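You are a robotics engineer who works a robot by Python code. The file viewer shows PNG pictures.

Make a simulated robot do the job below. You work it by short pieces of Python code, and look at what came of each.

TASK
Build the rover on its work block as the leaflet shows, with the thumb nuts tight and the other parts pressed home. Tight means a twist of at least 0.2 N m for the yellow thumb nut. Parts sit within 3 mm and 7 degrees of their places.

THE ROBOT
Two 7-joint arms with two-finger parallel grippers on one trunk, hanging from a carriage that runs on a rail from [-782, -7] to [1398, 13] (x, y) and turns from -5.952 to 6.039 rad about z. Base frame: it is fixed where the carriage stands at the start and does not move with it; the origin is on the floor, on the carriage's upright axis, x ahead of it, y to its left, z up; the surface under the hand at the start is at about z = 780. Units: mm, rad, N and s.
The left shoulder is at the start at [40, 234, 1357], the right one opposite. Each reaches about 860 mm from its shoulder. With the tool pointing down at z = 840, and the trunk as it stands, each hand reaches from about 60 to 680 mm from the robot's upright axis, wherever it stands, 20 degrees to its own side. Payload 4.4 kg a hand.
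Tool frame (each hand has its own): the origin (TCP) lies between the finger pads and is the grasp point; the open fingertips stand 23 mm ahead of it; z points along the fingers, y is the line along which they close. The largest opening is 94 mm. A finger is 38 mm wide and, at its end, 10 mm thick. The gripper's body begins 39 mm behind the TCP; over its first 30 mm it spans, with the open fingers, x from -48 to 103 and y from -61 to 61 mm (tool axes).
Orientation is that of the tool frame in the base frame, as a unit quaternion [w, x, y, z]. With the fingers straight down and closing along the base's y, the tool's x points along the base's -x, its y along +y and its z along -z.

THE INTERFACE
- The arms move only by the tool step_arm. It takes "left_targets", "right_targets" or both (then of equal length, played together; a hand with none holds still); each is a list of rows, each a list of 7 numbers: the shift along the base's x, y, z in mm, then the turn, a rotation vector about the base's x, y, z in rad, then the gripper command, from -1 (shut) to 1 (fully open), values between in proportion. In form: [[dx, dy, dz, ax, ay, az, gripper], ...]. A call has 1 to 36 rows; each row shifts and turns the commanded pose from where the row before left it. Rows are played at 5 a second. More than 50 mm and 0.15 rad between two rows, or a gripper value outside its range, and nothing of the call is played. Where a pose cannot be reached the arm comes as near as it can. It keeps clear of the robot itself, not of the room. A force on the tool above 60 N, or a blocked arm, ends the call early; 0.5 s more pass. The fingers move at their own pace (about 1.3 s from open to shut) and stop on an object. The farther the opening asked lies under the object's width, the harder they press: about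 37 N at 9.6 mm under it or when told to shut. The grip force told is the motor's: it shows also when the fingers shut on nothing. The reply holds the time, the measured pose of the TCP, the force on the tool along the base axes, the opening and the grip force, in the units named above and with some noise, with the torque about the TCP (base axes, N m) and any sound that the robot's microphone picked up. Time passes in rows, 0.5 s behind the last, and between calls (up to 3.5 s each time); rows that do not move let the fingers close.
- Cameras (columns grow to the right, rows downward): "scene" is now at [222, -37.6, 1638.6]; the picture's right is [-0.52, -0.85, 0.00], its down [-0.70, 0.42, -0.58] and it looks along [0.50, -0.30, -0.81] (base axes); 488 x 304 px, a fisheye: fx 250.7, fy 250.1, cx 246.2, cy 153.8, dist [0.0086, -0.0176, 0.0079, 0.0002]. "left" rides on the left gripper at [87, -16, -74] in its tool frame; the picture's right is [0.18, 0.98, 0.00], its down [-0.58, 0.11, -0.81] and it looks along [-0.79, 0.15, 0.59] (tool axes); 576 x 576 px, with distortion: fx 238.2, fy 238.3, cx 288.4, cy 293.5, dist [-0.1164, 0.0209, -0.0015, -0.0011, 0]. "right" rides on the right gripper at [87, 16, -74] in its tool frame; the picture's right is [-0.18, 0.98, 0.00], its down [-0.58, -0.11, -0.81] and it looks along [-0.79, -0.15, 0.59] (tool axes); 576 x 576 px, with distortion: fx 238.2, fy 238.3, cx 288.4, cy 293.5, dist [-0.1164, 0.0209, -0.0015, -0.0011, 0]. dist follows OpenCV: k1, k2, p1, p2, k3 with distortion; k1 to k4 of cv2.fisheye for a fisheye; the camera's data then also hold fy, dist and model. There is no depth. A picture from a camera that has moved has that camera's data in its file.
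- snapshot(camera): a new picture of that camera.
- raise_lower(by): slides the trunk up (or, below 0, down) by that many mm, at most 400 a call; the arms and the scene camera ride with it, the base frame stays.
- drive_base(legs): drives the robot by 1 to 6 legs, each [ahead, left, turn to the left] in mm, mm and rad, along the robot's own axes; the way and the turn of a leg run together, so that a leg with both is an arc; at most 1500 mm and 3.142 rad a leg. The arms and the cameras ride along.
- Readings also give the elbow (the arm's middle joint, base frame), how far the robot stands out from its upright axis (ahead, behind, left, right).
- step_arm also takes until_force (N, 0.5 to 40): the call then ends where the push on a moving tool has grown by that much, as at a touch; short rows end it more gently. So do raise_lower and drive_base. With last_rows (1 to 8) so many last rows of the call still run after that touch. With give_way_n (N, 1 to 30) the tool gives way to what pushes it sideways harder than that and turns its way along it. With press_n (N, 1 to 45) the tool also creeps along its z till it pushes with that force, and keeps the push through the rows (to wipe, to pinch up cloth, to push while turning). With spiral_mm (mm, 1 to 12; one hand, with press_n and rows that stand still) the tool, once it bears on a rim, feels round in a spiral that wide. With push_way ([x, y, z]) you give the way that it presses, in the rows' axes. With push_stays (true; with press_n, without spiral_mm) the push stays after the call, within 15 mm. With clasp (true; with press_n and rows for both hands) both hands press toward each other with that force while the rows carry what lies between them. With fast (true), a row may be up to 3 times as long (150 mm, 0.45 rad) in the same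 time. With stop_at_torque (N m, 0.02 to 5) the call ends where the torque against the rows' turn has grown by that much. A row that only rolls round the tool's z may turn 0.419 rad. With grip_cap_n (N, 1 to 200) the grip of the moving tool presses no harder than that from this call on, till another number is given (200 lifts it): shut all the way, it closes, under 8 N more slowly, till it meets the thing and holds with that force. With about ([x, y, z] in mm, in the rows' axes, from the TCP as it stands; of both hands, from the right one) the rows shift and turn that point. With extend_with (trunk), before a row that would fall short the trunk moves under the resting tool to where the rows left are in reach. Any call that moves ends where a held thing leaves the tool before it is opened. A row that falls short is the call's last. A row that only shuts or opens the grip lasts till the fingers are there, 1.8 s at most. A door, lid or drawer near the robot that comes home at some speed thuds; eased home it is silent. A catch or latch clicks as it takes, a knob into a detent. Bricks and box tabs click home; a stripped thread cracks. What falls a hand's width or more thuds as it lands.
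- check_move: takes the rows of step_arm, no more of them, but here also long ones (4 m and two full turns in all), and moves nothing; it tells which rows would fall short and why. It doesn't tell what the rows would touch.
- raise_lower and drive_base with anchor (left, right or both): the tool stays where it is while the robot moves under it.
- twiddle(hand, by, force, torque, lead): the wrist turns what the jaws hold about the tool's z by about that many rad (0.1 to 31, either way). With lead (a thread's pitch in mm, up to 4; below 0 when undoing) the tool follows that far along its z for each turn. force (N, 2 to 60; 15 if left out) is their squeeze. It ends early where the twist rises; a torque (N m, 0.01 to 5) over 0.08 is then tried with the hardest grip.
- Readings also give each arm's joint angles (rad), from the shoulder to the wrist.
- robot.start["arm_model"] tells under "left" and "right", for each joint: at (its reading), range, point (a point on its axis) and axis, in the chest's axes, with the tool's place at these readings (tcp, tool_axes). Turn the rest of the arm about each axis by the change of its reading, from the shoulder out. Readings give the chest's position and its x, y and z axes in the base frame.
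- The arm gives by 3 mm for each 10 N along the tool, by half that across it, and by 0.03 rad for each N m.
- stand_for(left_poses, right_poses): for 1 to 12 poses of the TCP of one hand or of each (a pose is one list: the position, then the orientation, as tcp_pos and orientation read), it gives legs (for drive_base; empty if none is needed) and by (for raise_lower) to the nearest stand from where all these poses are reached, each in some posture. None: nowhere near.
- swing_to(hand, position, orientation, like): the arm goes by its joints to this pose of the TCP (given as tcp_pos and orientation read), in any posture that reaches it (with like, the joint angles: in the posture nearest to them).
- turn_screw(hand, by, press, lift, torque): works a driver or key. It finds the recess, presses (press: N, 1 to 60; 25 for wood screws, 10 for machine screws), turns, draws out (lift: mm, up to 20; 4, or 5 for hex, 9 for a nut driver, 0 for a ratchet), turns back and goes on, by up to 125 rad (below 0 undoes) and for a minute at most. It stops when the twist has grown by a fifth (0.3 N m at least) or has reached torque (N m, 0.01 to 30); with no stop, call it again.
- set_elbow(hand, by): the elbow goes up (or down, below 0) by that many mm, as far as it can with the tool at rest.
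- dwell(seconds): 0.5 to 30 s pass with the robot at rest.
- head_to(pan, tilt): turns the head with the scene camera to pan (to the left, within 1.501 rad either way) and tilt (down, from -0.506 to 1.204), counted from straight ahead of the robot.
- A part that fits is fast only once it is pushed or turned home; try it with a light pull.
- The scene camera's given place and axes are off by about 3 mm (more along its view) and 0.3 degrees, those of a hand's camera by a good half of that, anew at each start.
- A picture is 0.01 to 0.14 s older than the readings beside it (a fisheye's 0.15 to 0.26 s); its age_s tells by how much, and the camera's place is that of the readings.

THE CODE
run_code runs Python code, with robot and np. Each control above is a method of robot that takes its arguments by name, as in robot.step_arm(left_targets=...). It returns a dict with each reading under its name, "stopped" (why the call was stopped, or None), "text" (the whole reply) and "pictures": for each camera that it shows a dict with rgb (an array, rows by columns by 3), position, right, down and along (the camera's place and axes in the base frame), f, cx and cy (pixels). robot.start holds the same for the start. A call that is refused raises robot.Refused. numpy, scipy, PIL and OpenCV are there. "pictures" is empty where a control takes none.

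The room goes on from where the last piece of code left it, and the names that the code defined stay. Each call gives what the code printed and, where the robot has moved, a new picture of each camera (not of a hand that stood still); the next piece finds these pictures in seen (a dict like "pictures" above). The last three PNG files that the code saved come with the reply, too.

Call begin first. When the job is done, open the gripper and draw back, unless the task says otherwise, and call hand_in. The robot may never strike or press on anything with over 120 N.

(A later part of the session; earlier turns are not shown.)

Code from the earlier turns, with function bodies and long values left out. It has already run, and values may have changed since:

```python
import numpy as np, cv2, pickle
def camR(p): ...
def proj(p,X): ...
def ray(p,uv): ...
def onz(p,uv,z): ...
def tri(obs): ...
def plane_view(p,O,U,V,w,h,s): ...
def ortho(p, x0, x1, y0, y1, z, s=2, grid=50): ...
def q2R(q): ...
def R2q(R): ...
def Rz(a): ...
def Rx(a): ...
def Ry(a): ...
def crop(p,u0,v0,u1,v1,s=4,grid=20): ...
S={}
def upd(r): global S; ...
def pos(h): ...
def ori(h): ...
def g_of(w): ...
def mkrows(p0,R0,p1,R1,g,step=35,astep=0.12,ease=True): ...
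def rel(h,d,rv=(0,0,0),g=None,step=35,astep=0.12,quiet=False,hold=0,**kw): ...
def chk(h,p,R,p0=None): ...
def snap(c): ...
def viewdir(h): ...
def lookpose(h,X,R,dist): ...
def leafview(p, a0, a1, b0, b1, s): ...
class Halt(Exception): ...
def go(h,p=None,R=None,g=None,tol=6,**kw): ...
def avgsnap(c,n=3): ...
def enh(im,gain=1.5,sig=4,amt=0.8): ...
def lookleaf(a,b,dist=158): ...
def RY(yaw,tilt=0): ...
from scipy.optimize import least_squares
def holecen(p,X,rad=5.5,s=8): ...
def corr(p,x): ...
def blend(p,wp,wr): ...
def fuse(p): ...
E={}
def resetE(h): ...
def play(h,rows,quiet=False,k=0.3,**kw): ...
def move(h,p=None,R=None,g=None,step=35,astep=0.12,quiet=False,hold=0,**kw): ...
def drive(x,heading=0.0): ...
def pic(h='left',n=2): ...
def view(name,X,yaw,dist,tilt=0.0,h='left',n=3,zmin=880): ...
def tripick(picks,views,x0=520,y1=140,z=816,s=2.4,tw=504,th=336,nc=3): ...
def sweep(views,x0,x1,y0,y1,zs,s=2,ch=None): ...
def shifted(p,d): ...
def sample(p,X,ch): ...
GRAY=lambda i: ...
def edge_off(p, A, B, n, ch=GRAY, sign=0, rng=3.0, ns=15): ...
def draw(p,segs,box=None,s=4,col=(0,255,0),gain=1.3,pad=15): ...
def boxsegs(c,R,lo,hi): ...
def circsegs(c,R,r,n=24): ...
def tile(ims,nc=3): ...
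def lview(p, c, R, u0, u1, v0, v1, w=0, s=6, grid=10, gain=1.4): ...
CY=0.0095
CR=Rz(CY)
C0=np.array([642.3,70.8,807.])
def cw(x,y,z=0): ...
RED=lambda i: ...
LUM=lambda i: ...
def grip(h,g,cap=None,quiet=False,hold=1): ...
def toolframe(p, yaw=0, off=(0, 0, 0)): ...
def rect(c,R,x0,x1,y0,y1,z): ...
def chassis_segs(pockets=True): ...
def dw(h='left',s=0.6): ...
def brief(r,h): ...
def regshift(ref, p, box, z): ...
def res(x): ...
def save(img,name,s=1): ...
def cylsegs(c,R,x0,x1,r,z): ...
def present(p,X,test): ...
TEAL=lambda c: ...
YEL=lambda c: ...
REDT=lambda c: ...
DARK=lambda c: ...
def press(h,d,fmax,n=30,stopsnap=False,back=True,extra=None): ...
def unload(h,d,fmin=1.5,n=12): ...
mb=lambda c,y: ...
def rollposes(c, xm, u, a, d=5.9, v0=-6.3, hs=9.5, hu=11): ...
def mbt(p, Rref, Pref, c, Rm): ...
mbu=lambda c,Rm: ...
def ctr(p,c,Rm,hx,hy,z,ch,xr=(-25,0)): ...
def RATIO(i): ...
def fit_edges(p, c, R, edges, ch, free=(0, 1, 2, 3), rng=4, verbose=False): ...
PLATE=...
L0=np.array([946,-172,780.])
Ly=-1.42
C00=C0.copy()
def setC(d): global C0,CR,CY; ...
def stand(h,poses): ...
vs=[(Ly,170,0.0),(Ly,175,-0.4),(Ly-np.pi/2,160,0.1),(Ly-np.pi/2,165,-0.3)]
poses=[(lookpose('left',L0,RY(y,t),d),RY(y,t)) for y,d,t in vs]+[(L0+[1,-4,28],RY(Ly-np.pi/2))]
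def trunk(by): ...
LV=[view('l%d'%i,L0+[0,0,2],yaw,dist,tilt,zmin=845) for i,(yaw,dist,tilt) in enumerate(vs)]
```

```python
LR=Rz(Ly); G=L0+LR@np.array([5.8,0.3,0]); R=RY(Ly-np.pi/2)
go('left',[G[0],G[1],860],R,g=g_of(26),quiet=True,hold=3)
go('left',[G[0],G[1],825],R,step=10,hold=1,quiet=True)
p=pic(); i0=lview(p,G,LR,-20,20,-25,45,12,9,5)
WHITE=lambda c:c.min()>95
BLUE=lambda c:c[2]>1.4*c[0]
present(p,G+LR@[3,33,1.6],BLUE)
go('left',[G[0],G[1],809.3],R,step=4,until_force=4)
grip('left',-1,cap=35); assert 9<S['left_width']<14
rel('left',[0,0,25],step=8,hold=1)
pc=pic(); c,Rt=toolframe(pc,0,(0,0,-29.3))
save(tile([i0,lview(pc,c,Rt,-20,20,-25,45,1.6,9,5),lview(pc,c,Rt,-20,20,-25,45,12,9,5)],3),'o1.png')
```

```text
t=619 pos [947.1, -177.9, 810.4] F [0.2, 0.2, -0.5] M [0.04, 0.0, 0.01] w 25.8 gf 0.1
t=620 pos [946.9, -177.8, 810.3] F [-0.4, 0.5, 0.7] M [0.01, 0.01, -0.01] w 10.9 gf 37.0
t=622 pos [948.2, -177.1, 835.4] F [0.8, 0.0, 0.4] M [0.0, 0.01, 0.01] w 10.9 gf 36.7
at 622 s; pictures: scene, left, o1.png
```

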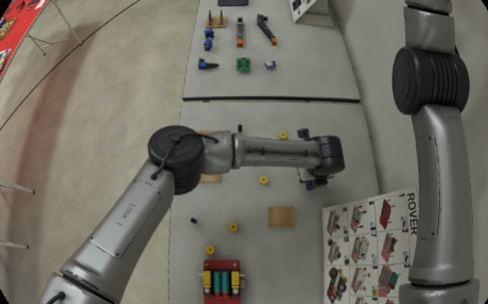

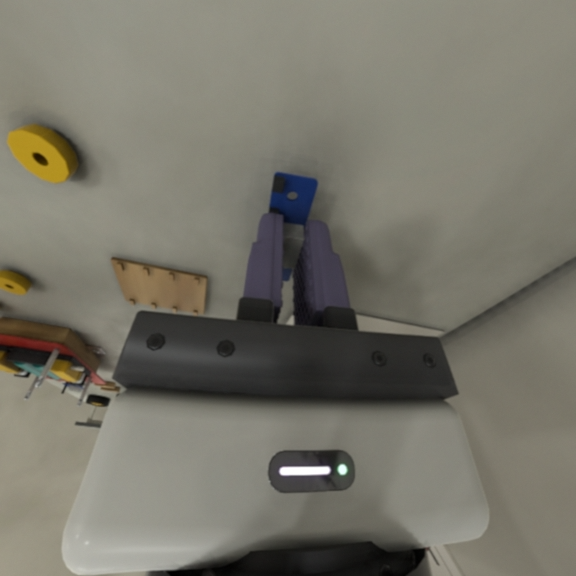

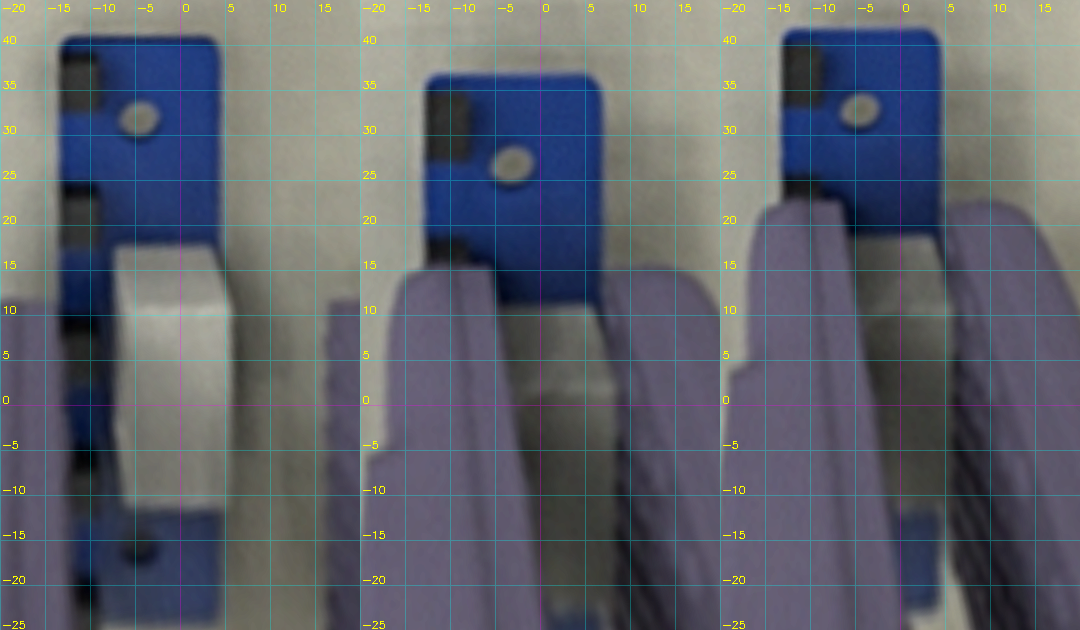

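```python
go('left',[930,-120,930],RY(-2.2),quiet=True)
go('left',[900,40,930],RY(-1.57),quiet=True)
trunk(110); drive(200)
RP=RY(-np.pi/2+CY)
t=cw(-89.3+3.4,0)
go('left',[t[0],t[1],960],RP,quiet=True)
go('left',[t[0],t[1],885],RP,step=20,hold=2)
p=pic(); print(CR.T@(p['tcp']-C0))
i0=lview(p,C0,CR,-110,-50,-40,55,9,8,5); i1=lview(p,C0,CR,-110,-50,-40,55,4,8,5)
d=fit_edges(p,C0,CR,[e for e in PLATE if e[5]==-1 and e[1]>0]+[(a,50,b,50,-3,0,1,-1) for a,b in[(-92,-80),(-80,-68)]],RATIO,free=(0,1),verbose=True)
go('left',[t[0],t[1],853],RP,step=8,hold=2,until_force=3)
p=pic(); print(CR.T@(p['tcp']-C0))
save(tile([i0,i1,lview(p,C0,CR,-110,-50,-40,55,9,8,5)],3),'o1.png')
```

```text
chest [541.7, 4.6, 1352.7] None
base [203.3, 3.1, 0.005] None
t=633 pos [559.7, 67.8, 883.9] F [0.4, 1.2, -0.5] M [0.02, 0.02, 0.01] w 10.9 gf 36.9
[-85.666  -0.329  74.681]
  fit [-0.12 -0.02  0.  ] yaw 0.0000 res [-0.  0. -0.]
t=635 pos [561.1, 68.3, 853.1] F [0.4, 0.1, -0.6] M [-0.01, -0.02, 0.01] w 10.9 gf 36.7
[-85.27   -0.297  43.61 ]
at 635 s; pictures: scene, right, left, o1.png
```

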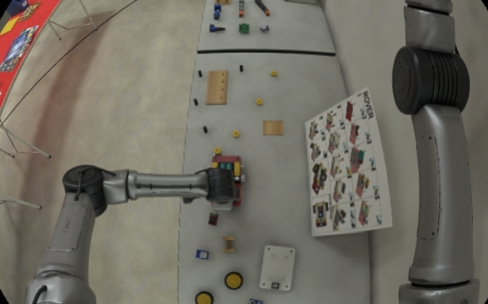

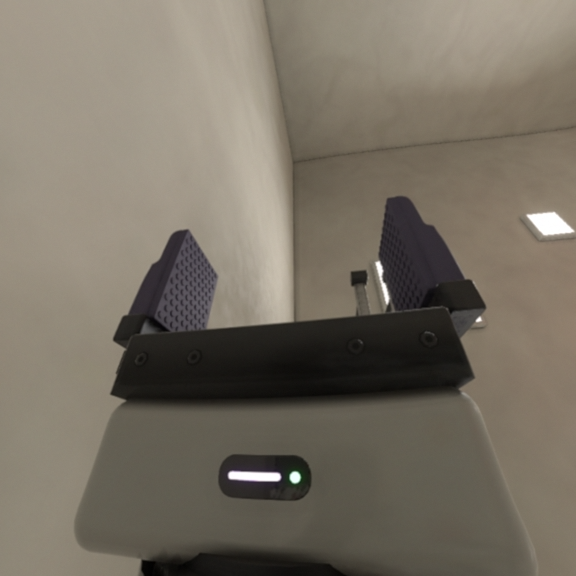

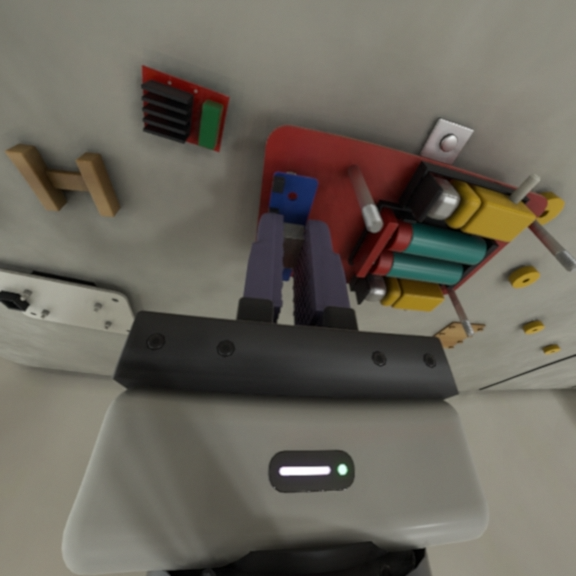

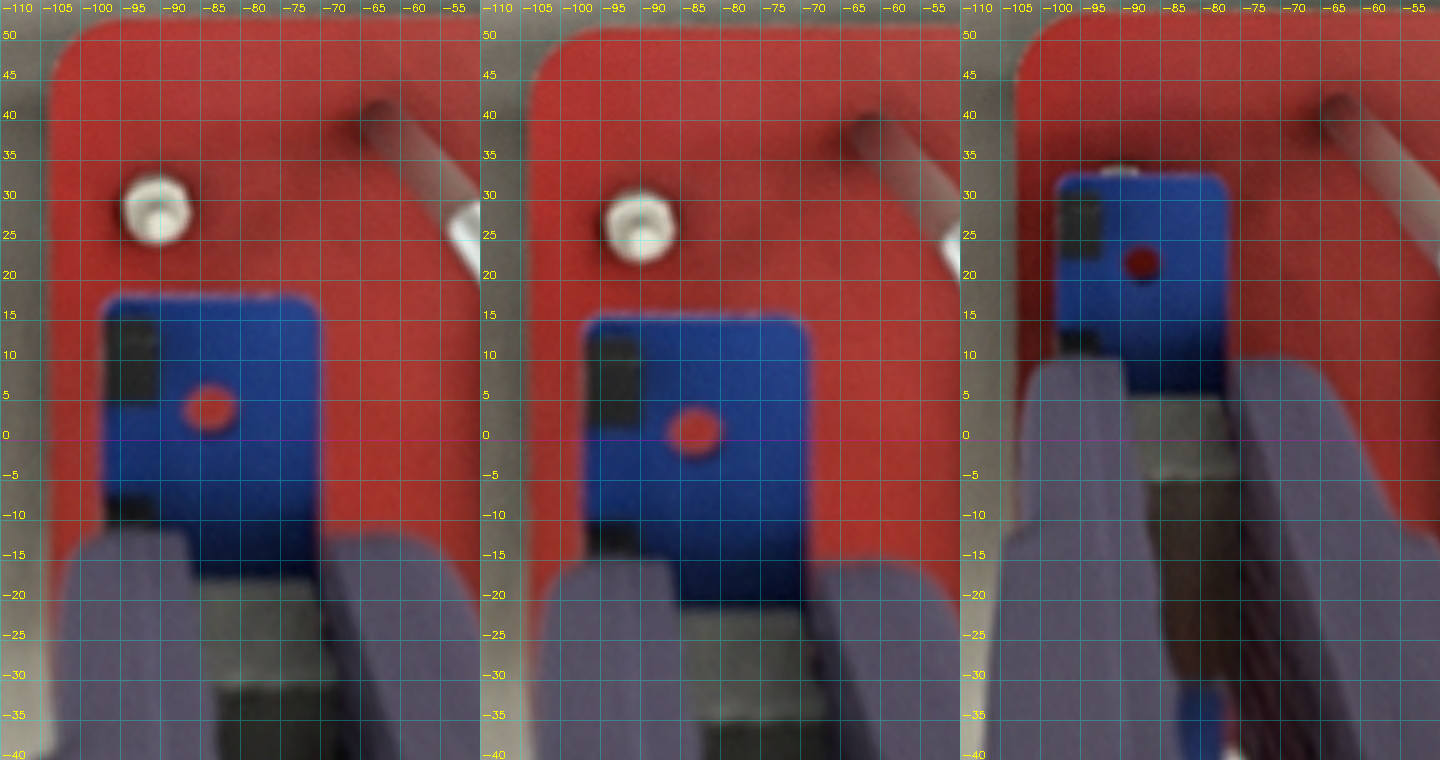

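```python
rel('left',[-1.3,0.4,0],quiet=True)
rel('left',[0,0,-3],quiet=True,hold=1)
p=pic(); i0=lview(p,C0,CR,-110,-70,5,55,9,10,5)
sn=press('left',[0,0,-0.8],4.5,n=14)
p=pic(); save(tile([i0,lview(p,C0,CR,-110,-70,5,55,9,10,5)],2),'o1.png')
```

```text
850.0:0.2(0) | 847.5:0.0(0) | 847.7:-0.5(1) | 847.7:-0.6(0) | 846.4:0.9(0) | 844.9:0.4(2) | 844.7:0.2(0) | 844.6:0.2(1) | 844.6:0.2(1) | 841.6:1.5(1) heard: snap | 841.6:3.2(3) | 841.6:4.9(0)
t=645 pos [558.9, 68.2, 841.6] F [0.4, 0.0, 4.9] M [0.06, 0.03, -0.13] w 10.9 gf 36.9
at 645 s; pictures: scene, left, o1.png
```

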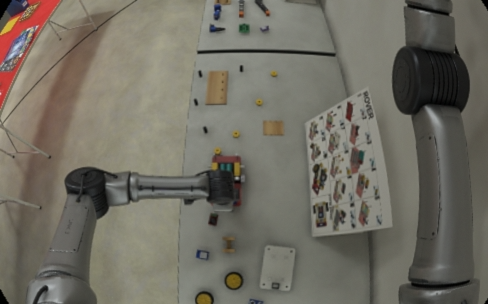

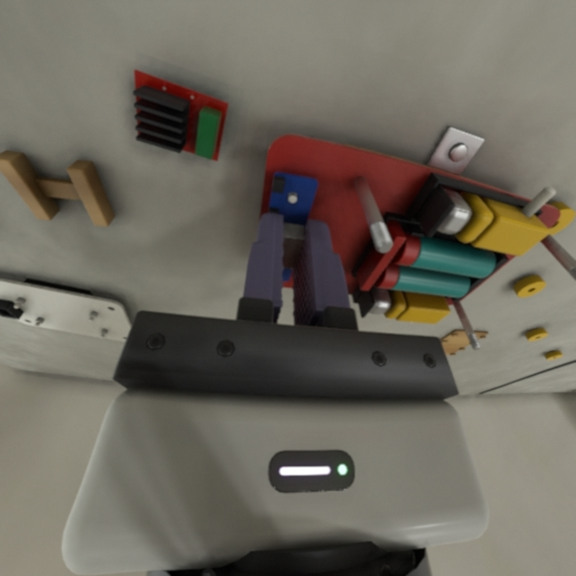

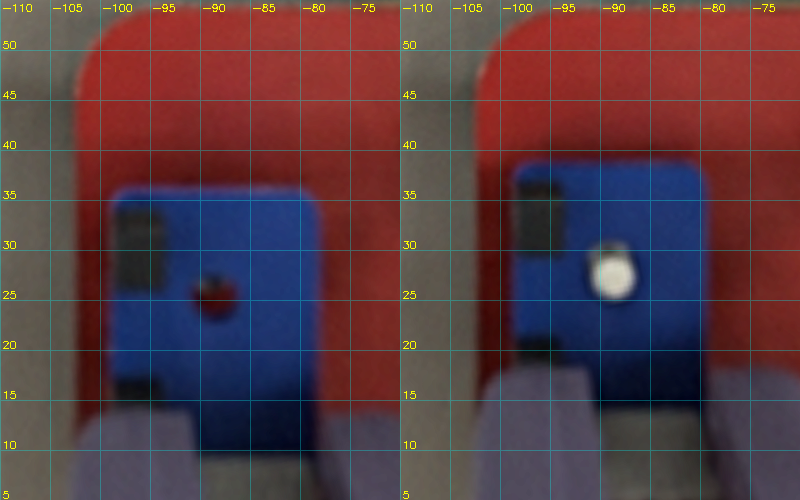

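```python
sn=press('left',[0,0,-0.8],6,n=2)
unload('left',[0,0,1])
grip('left',g_of(20))
rel('left',[0,0,70],step=10); resetE('left')
grip('left',1,quiet=True)
def locate(yaws=(-1.57,0.0),show=True,upd_=True):
    ds=[];ps=[]
    for y in yaws:
        p=view('c',cw(-15,0,0),y,250,0.29,zmin=900); ps.append(p)
        ds.append(fit_edges(p,C0,CR,PLATE,RATIO,verbose=True))
    if upd_: setC(np.mean(ds,0))
    return ps
ps=locate()
save(lview(ps[0],C0,CR,-110,80,-65,65,6,8,10,1.4),'o1.png')
```

```text
841.6:7.7(2)
t=645 pos [558.9, 68.2, 841.6] F [1.0, -1.6, 7.7] M [0.01, 0.07, -0.07] w 10.9 gf 36.9
t=648 pos [559.7, 69.1, 841.8] F [-0.4, 1.1, 0.2] M [0.02, 0.01, -0.09] w 10.9 gf 36.8
t=648 pos [559.8, 69.1, 841.8] F [0.4, 0.5, 0.7] M [-0.01, 0.0, 0.03] w 19.9 gf 0.2
t=651 pos [559.2, 70.0, 912.1] F [0.4, 0.2, 0.3] M [0.03, -0.01, 0.01] w 19.9 gf 0.0
  fit [ 0.08  1.44 -1.66] yaw -0.0004 res [ 0.1  0.  -0.1  0.2 -0.8  0.1 -0.  -0.1  0.1 -0.1 -0. ]
  fit [-0.25  1.36 -2.47] yaw -0.0049 res [ 0.4 -0.4  0.1  0.  -0.1 -0.1  0.1]
chassis [645.003  71.226 809.3  ] yaw 0.0123 from start [2.703 0.426]
at 657 s; pictures: scene, left, o1.png
```

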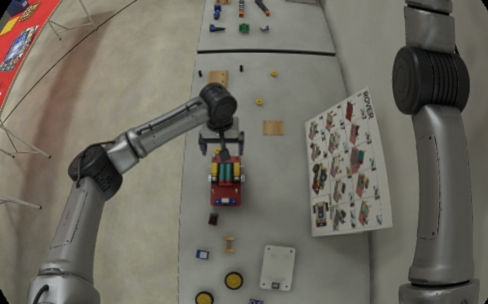

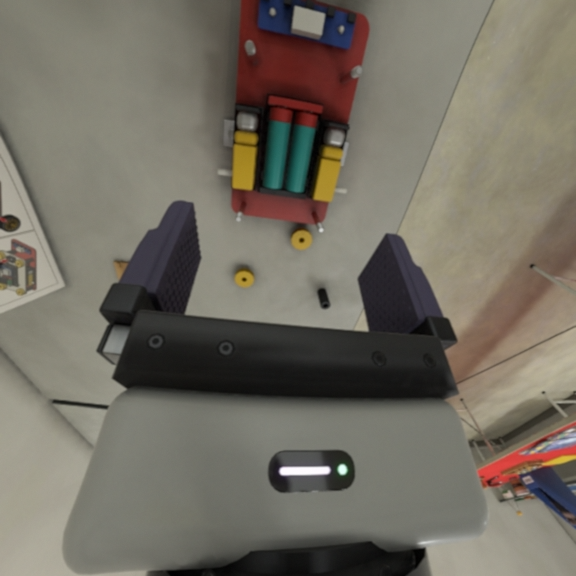

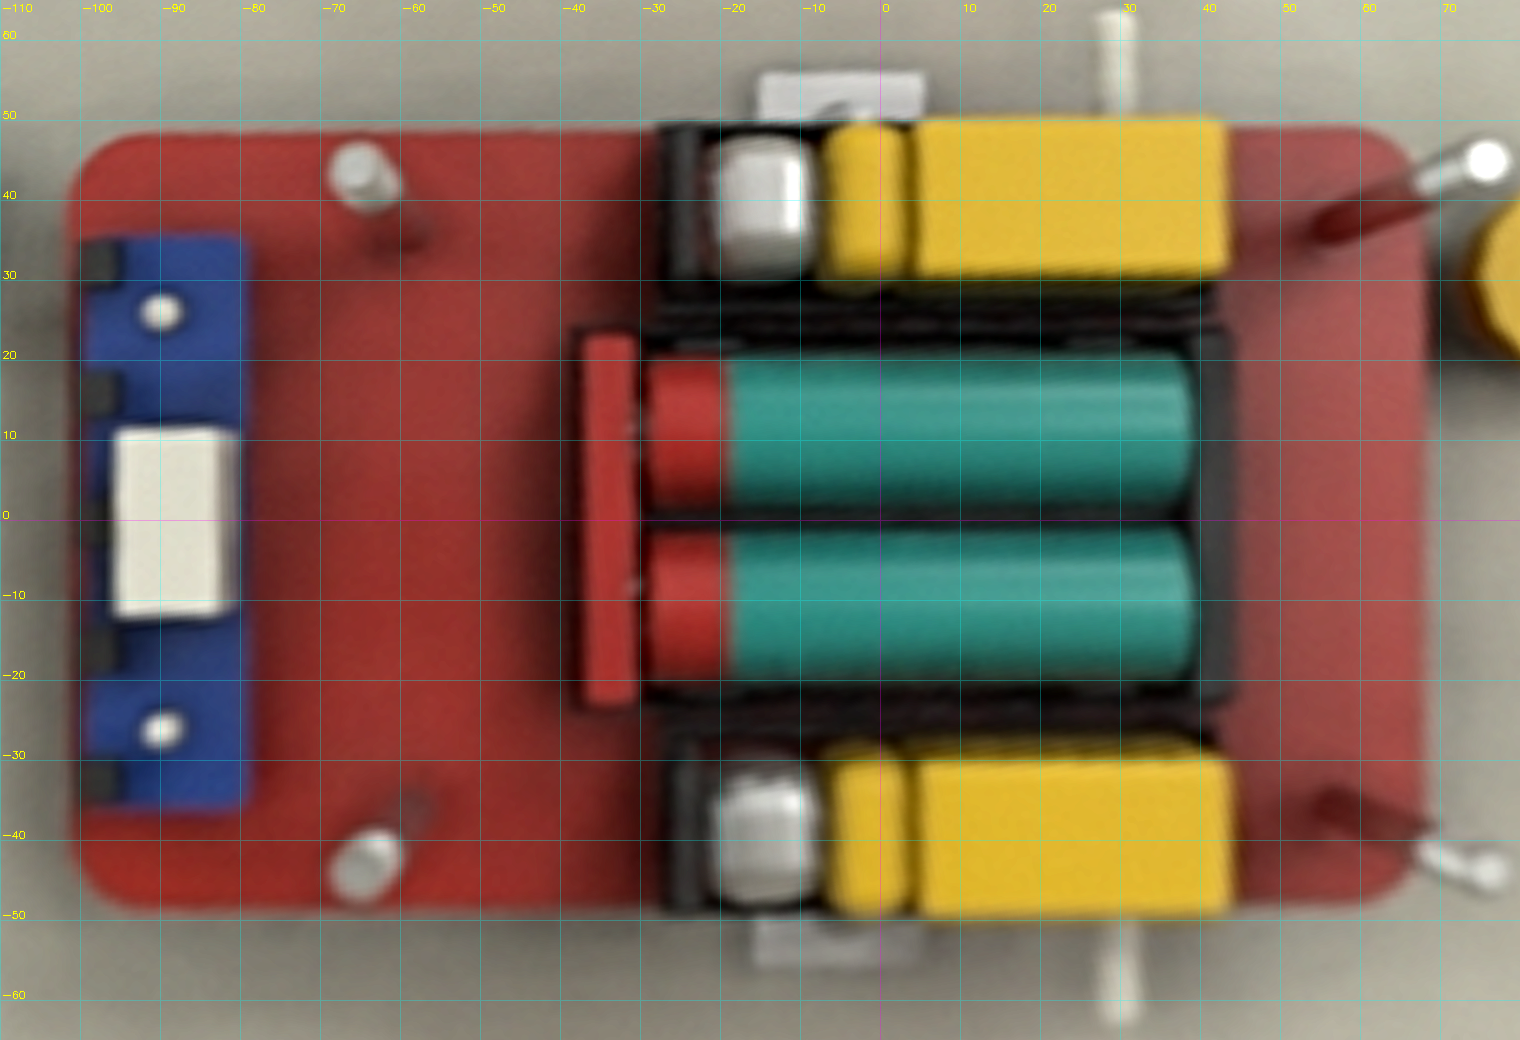

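```python
drive(420)
SP=np.array([812,152,812.])
SV=[view('sp%d'%i,SP,yaw,dist,tilt,zmin=855) for i,(yaw,dist,tilt) in enumerate([(0,170,0.28),(0,170,-0.3),(-1.57,170,-0.3),(-3.0,170,-0.2)])]
save(tile([lview(p,SP,np.eye(3),-25,25,-25,25,0,8,5,2.5) for p in SV],4),'o1.png')
print([np.round(p['position']-SP) for p in SV])
```

```text
base [417.2, 3.2, 0.005] None
[array([ -3., -10., 169.]), array([-95., -11., 139.]), array([-11.,  95., 138.]), array([ 78.,  21., 148.])]
at 670 s; pictures: scene, right, left, o1.png
```

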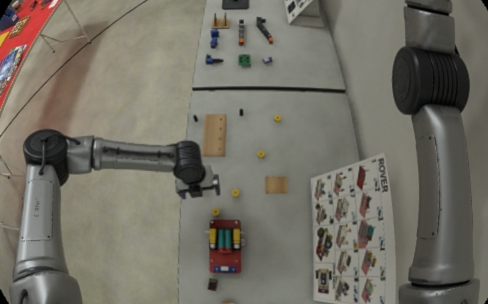

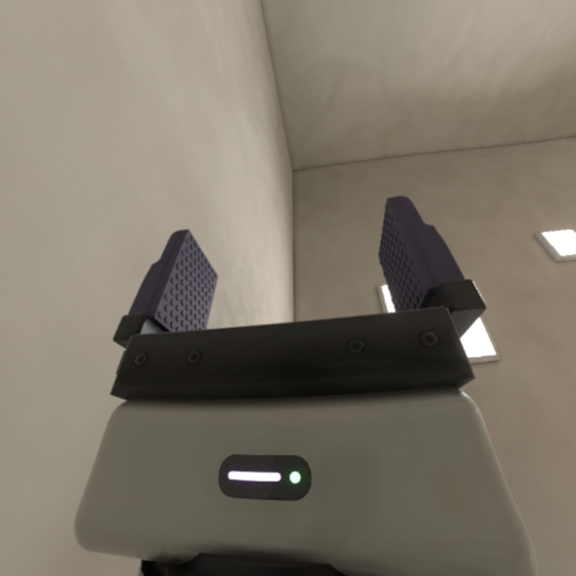

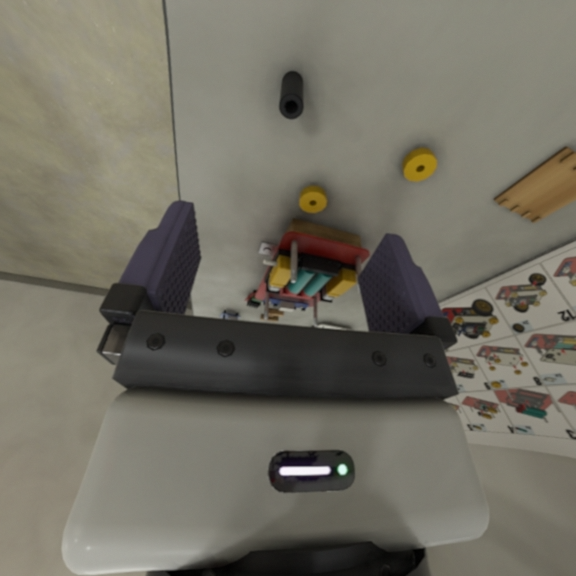

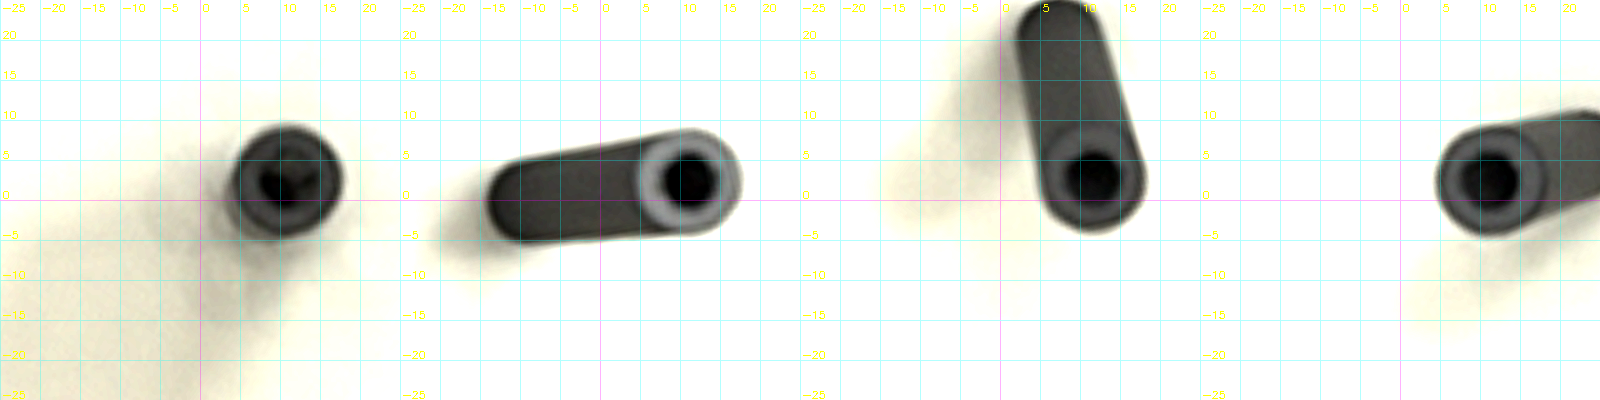

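```python
def circfit(p,c,R,r,angs,ch,sign,rng=2.5,fixr=True):
    c=np.array(c,float)
    for it in range(3):
        A=[];b=[]
        for an in angs:
            n=R@np.array([np.cos(an),np.sin(an),0]); tn=R@np.array([-np.sin(an),np.cos(an),0])
            o,g=edge_off(p,c+r*n-0.4*tn,c+r*n+0.4*tn,n,ch,sign,rng,3)
            if not np.isnan(o): A.append([np.cos(an),np.sin(an),1]); b.append(o)
        A=np.array(A); b=np.array(b)
        if fixr: A=A[:,:2]
        x=least_squares(lambda x:A@x-b,np.zeros(A.shape[1]),loss='cauchy',f_scale=0.3).x
        c=c+R@np.r_[x[:2],0]
        if not fixr: r+=x[2]
    return c,r,float(np.median(np.abs(A@x-b)))
RS=RY(-np.pi/2)
HZ=46.5
def pick_spacer(X):
    go('left',[X[0],X[1],880],RS,g=g_of(34),quiet=True,hold=2)
    go('left',[X[0],X[1],846],RS,step=12,hold=1,quiet=True)
    p=pic(); c,y=holecen(p,[X[0],X[1],812],rad=5.2); print('seen at',c-[X[0],X[1],812])
    present(p,[X[0],X[1]+6,800],lambda c:c.max()<70)
    if np.linalg.norm(c[:2]-X[:2])>2.5: raise Halt('spacer moved')
    G=0.6*np.array(X[:2])+0.4*c[:2]
    go('left',[G[0],G[1],780+HZ],RS,step=5,until_force=4,quiet=True)
    grip('left',-1,cap=25); assert 10<S['left_width']<16
    rel('left',[0,0,30],step=8,hold=1,quiet=True)
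    pc=pic(); c,Rt=toolframe(pc,0,(0,0,-HZ))
    cb,r,e=circfit(pc,c,Rt,6.75,np.linspace(0.1,np.pi-0.1,14),GRAY,1)
    ct,y=holecen(pc,c+Rt@[0,0,32],rad=5.2)
    off=Rt.T@(cb-c); print('bottom offset',off,e,'top offset',Rt.T@(ct-c))
    return off,tile([lview(pc,c,Rt,-15,15,-15,15,0,12,5,1.6),lview(pc,c,Rt,-15,15,-15,15,32,12,5,2.5)],2)
ZP=45.7
def hover_post(sx,sy,off,hz,gap=9):
    t=cw(59*sx,37*sy,ZP)-np.array([off[0],off[1],0])
    go('left',[t[0],t[1],t[2]+hz+45],RS,quiet=True)
    go('left',t+[0,0,hz+gap],RS,step=12,hold=2,quiet=True)
    p=pic(); c,Rt=toolframe(p,0,(off[0],off[1],-hz)); print('bore is at',np.round(c-cw(59*sx,37*sy,ZP),2))
    return p,lview(p,np.r_[c[:2],C0[2]+ZP],np.eye(3),-12,12,-14,14,0,20,2,1.3)
go('left',[823,154,900],RS,quiet=True)
off,i0=pick_spacer(np.array([823.1,154.5]))
go('left',[800,140,945],RS,quiet=True)
drive(300)
p,i1=hover_post(1,1,off,HZ,gap=11)
save(tile([i0,i1],2),'o1.png')
```

```text
seen at [ 0.71  -0.613  0.   ]
t=678 pos [822.1, 154.0, 826.5] F [-1.0, -0.9, -0.2] M [-0.03, 0.0, 0.0] w 13.2 gf 22.4
bottom offset [ 0.042  0.274 -0.   ] 0.02561883660469392 top offset [ 1.767  0.163 31.997]
base [305.4, 4.1, 0.002] None
bore is at [ 0.6  -0.61 10.75]
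at 686 s; pictures: scene, right, left, o1.png
```

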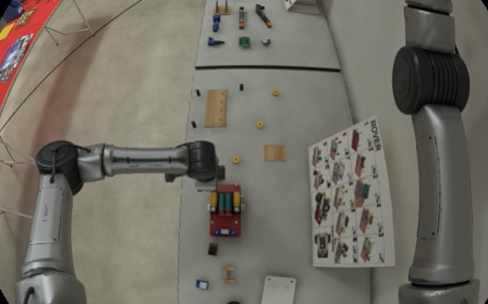

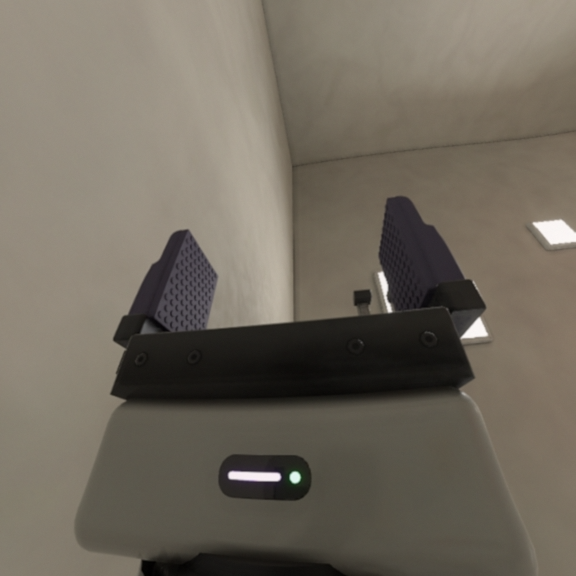

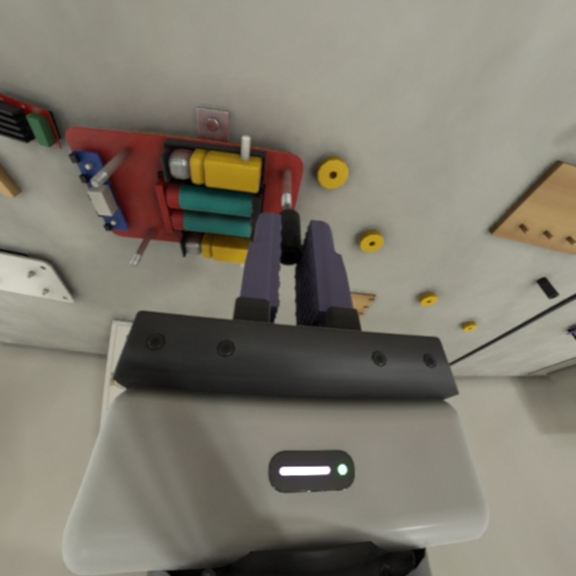

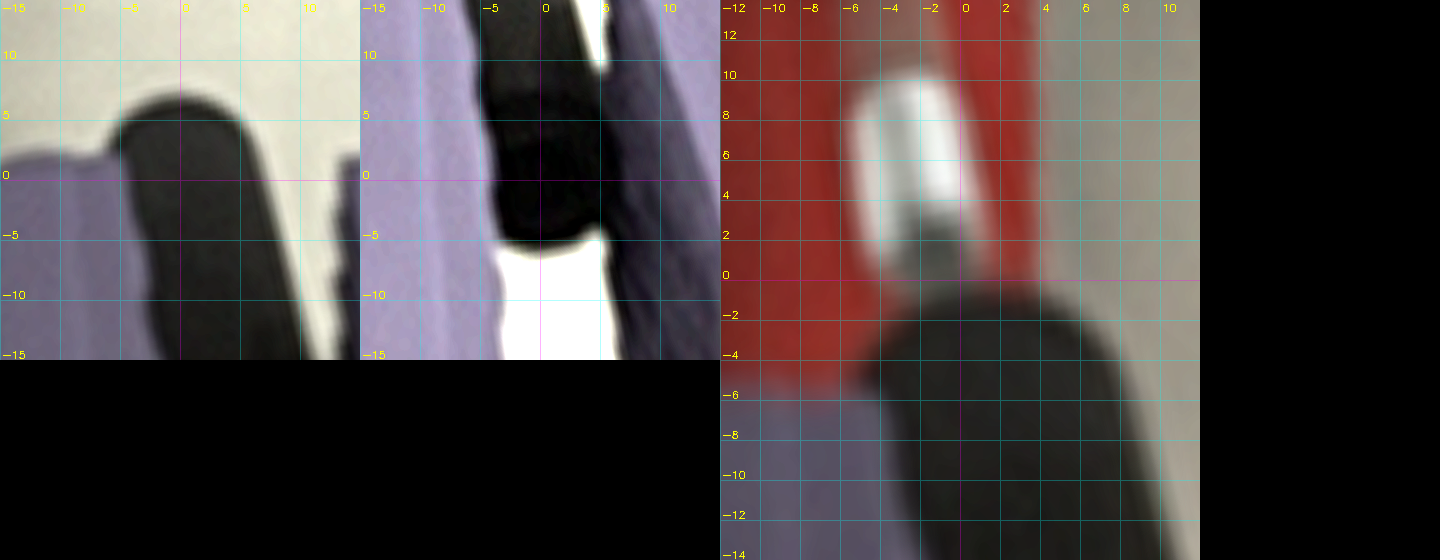

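```python
def slide_spacer(corr_):
    rel('left',[corr_[0],corr_[1],0],quiet=True)
    rel('left',[0,0,-8],step=4,quiet=True)
    r=rel('left',[0,0,-10],step=1,until_force=2.5,hold=2)
    if r.get('stopped'): raise Halt('rim')
    z=E['left'][0][2]
    r=rel('left',[0,0,(C0[2]+HZ+3)-z],step=3,until_force=3,hold=2)
    if r.get('stopped'): raise Halt('on the way')
    press('left',[0,0,-1.0],5,n=8)
    print('bottom above plate',pos('left')[2]-HZ-C0[2])
    unload('left',[0,0,1])
slide_spacer((-1.4,0.6))
p=pic(); save(enh(crop(p,200,130,400,320,4,0),1.5),'o1.png')
```

```text
t=690 pos [702.4, 109.6, 894.3] F [-0.2, -0.5, -0.1] M [0.04, 0.0, -0.04] w 13.2 gf 23.2
t=693 pos [701.5, 109.2, 858.3] F [-0.4, 0.7, 0.4] M [0.04, 0.05, -0.01] w 13.2 gf 23.1
857.7:-0.2(0) | 856.1:0.1(1) | 856.6:0.1(0) | 856.6:2.4(1) | 856.6:5.4(2)
t=696 pos [702.7, 108.7, 856.6] F [-1.8, 0.1, 5.4] M [0.02, 0.02, 0.01] w 13.2 gf 22.8
bottom above plate 0.8000000000000682
t=697 pos [702.7, 108.5, 856.7] F [0.5, -0.5, 0.3] M [0.03, -0.04, 0.0] w 13.2 gf 22.7
at 697 s; pictures: scene, left, o1.png
```

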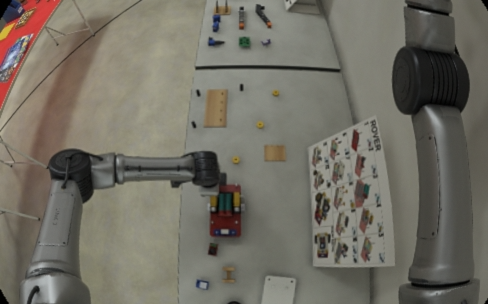

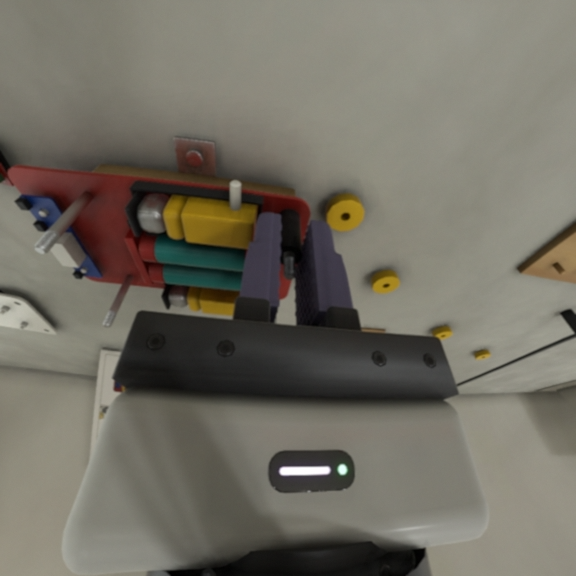

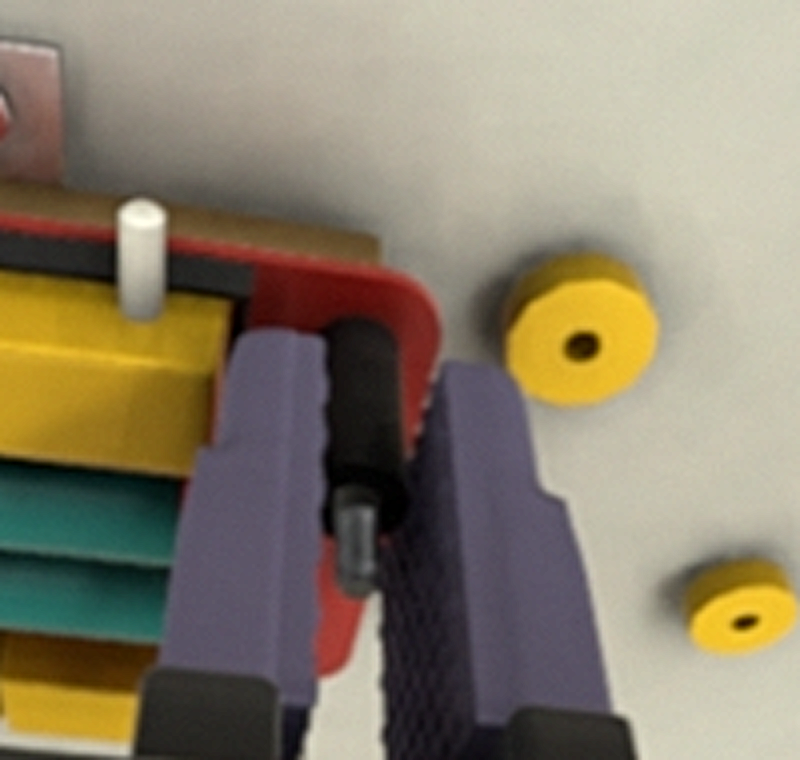

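```python
def release_spacer():
    grip('left',g_of(18),quiet=True)
    rel('left',[0,0,50],step=8,quiet=True,until_force=4); resetE('left')
    rel('left',[0,0,40],step=20,quiet=True)
def find_spacer(X):
    X=np.array([X[0],X[1],812.])
    p=view('sp',X,-np.pi/2,175,0.12,zmin=860)
    im=ortho(p,X[0]-20,X[0]+20,X[1]-20,X[1]+20,812,4,0).astype(float).mean(2)
    yy,xx=np.mgrid[-28:29,-28:29]; k=(np.hypot(xx,yy)<27).astype(np.float32); k/=k.sum()
    b=cv2.filter2D(im,-1,k,borderType=cv2.BORDER_REPLICATE); k2=(np.hypot(xx,yy)<13).astype(np.float32); b+=cv2.filter2D(im,-1,k2/k2.sum(),borderType=cv2.BORDER_REPLICATE)
    v,u=np.unravel_index(b.argmin(),b.shape)
    c,_=holecen(p,[X[0]-20+u/4,X[1]+20-v/4,812],rad=5.2); print('spacer at',c,b.min())
    assert b.min()<90
    return c[:2],lview(p,c,np.eye(3),-15,15,-15,15,0,12,5,2.5)
release_spacer()
drive(560)
X,i2=find_spacer((944,202))
off,i0=pick_spacer(X)
go('left',[X[0],150,945],RS,quiet=True)
drive(300)
p,i1=hover_post(1,-1,off,HZ,gap=12)
save(tile([i2,i0[:,:360],i1],3),'o1.png')
```

```text
base [556.6, 11.8, 0.002] None
spacer at [945.056 201.872 812.   ] 59.306358012118565
seen at [ 0.743 -0.473  0.   ]
t=711 pos [944.9, 201.2, 826.4] F [0.1, 0.8, 0.5] M [0.01, 0.0, -0.01] w 12.9 gf 22.2
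bottom offset [ 0.035  0.814 -0.   ] 0.026085962842292962 top offset [ 1.425  0.621 32.001]
base [304.5, 3.1, 0.008] None
bore is at [-0.49 -0.56 12.25]
at 719 s; pictures: scene, left, o1.png
```

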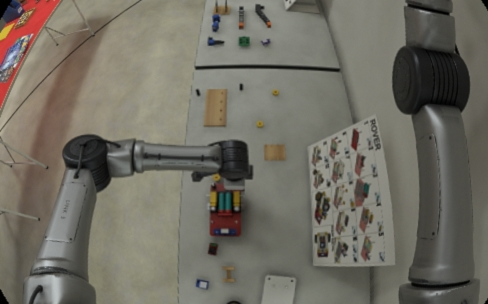

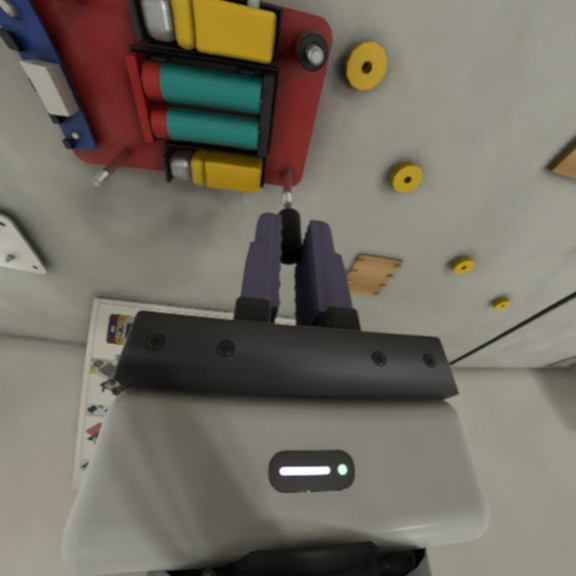

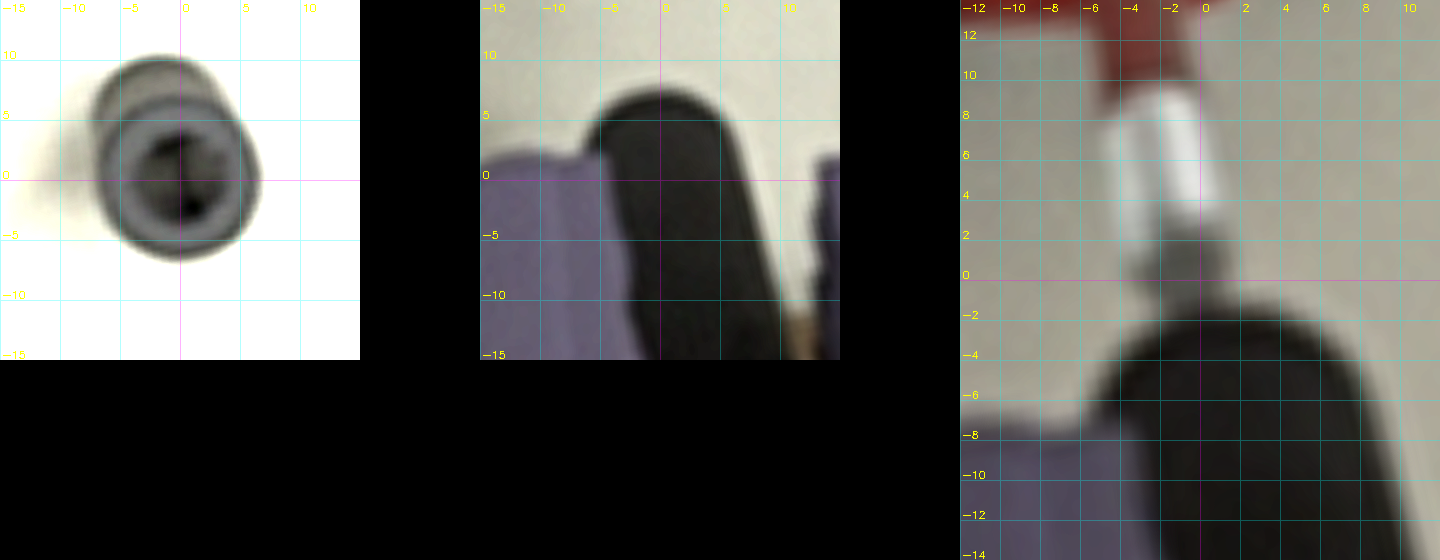

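```python
slide_spacer((-0.9,0.3))
release_spacer()
drive(690)
X,i2=find_spacer((1088,199))
off,i0=pick_spacer(X)
go('left',[X[0]-50,150,945],RS,quiet=True)
drive(230)
p,i1=hover_post(-1,-1,off,HZ,gap=12)
save(tile([i2,i0[:,:360],i1],3),'o1.png')
```

```text
t=724 pos [703.1, 33.9, 895.9] F [-0.7, 0.1, -0.2] M [-0.03, 0.01, -0.02] w 12.8 gf 21.9
t=727 pos [704.3, 35.7, 859.7] F [-0.1, 0.5, -0.3] M [0.0, 0.0, 0.0] w 12.8 gf 22.2
859.1:0.5(1) | 859.1:-0.2(0) | 855.3:0.3(0) | 855.2:1.1(0) | 855.2:2.7(1) | 855.2:4.7(0) | 855.2:7.5(2)
t=732 pos [705.1, 34.0, 855.2] F [-1.5, 1.0, 7.5] M [0.04, 0.06, 0.0] w 12.8 gf 22.1
bottom above plate -0.599999999999909
t=733 pos [705.1, 34.0, 855.2] F [-0.2, -0.5, 0.3] M [0.01, 0.01, 0.0] w 12.8 gf 21.9
base [682.9, 8.1, 0.006] None
spacer at [1088.804  199.111  812.   ] 49.47815852086447
seen at [ 1.145 -0.977  0.   ]
t=748 pos [1090.1, 198.8, 826.7] F [0.4, 0.6, -0.9] M [0.0, -0.02, -0.02] w 12.7 gf 23.1
bottom offset [-0.019  0.178  0.   ] 0.03519222384695726 top offset [ 1.662  0.155 32.002]
base [231.3, 4.2, 0.003] None
bore is at [ 0.9  -0.05 11.81]
at 757 s; pictures: scene, right, left, o1.png
```

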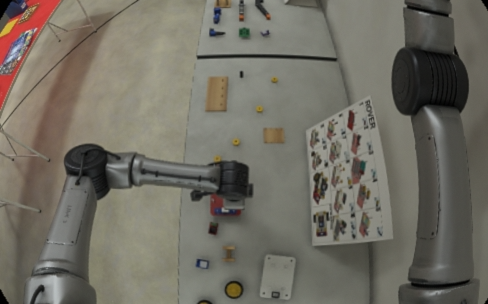

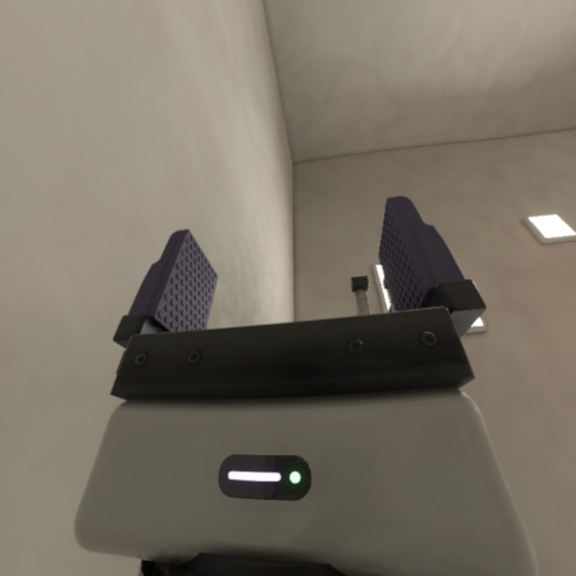

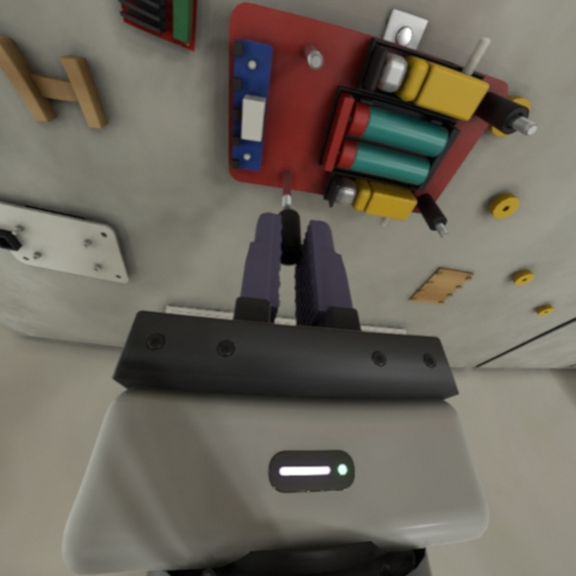

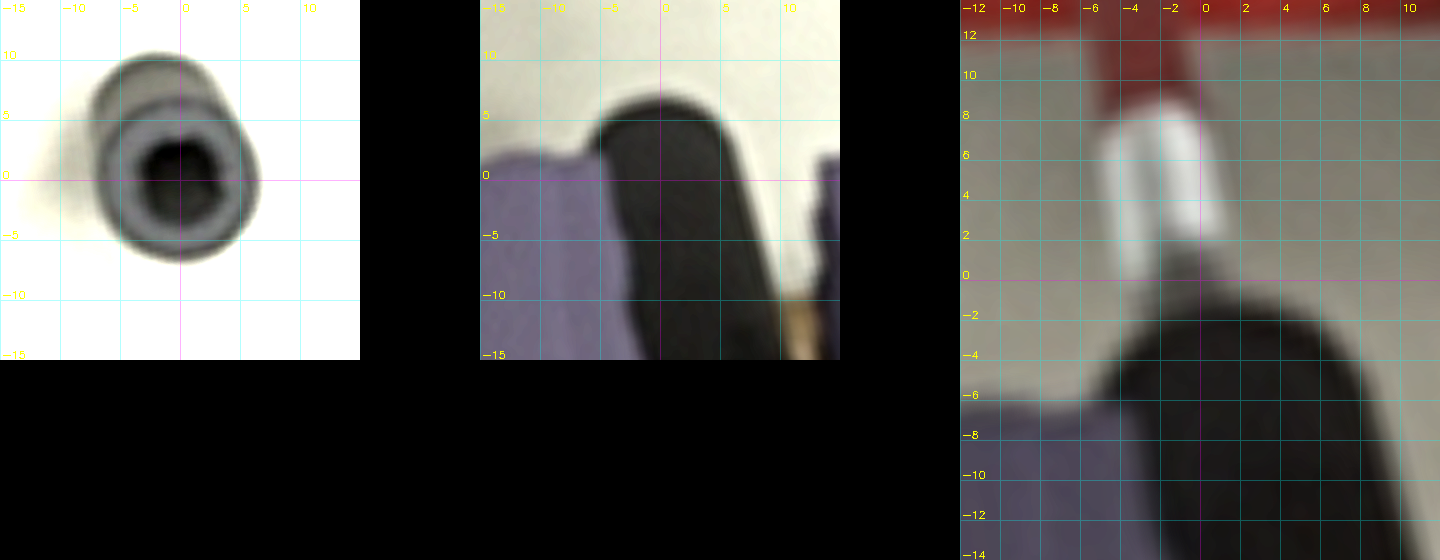

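```python
slide_spacer((-0.9,-0.3))
release_spacer()
drive(720)
X,i2=find_spacer((1114,26))
off,i0=pick_spacer(X)
go('left',[X[0]-70,100,945],RS,quiet=True)
drive(230)
p,i1=hover_post(-1,1,off,HZ,gap=12)
save(tile([i2,i0[:,:360],i1],3),'o1.png')
```

```text
t=761 pos [585.9, 33.0, 895.0] F [-0.5, -0.6, 0.9] M [0.01, 0.0, 0.03] w 12.7 gf 23.2
t=764 pos [586.6, 33.3, 859.1] F [0.2, -0.5, -1.0] M [-0.01, 0.0, -0.01] w 12.7 gf 22.5
857.9:0.4(1) | 857.2:0.2(1) | 855.2:-0.5(1) | 856.2:0.1(1) | 855.9:3.2(1) | 855.8:6.7(1)
t=768 pos [586.1, 33.2, 855.8] F [-0.6, 0.7, 6.7] M [0.05, 0.01, -0.03] w 12.7 gf 23.4
bottom above plate 0.0
t=769 pos [586.0, 33.1, 855.9] F [0.3, -0.2, -0.4] M [0.03, 0.01, -0.02] w 12.7 gf 23.0
base [719.6, 4.9, 0.0] None
spacer at [1113.607   25.68   812.   ] 70.15422380621504
seen at [ 0.667 -0.008  0.   ]
t=784 pos [1113.3, 25.4, 826.8] F [-0.4, -0.7, 0.2] M [-0.02, 0.0, 0.0] w 12.8 gf 22.0
bottom offset [0.363 0.802 0.   ] 0.02851041039722209 top offset [ 1.564  0.447 32.01 ]
base [226.7, 2.6, 0.002] None
bore is at [ 1.17 -0.54 11.87]
at 792 s; pictures: scene, right, left, o1.png
```

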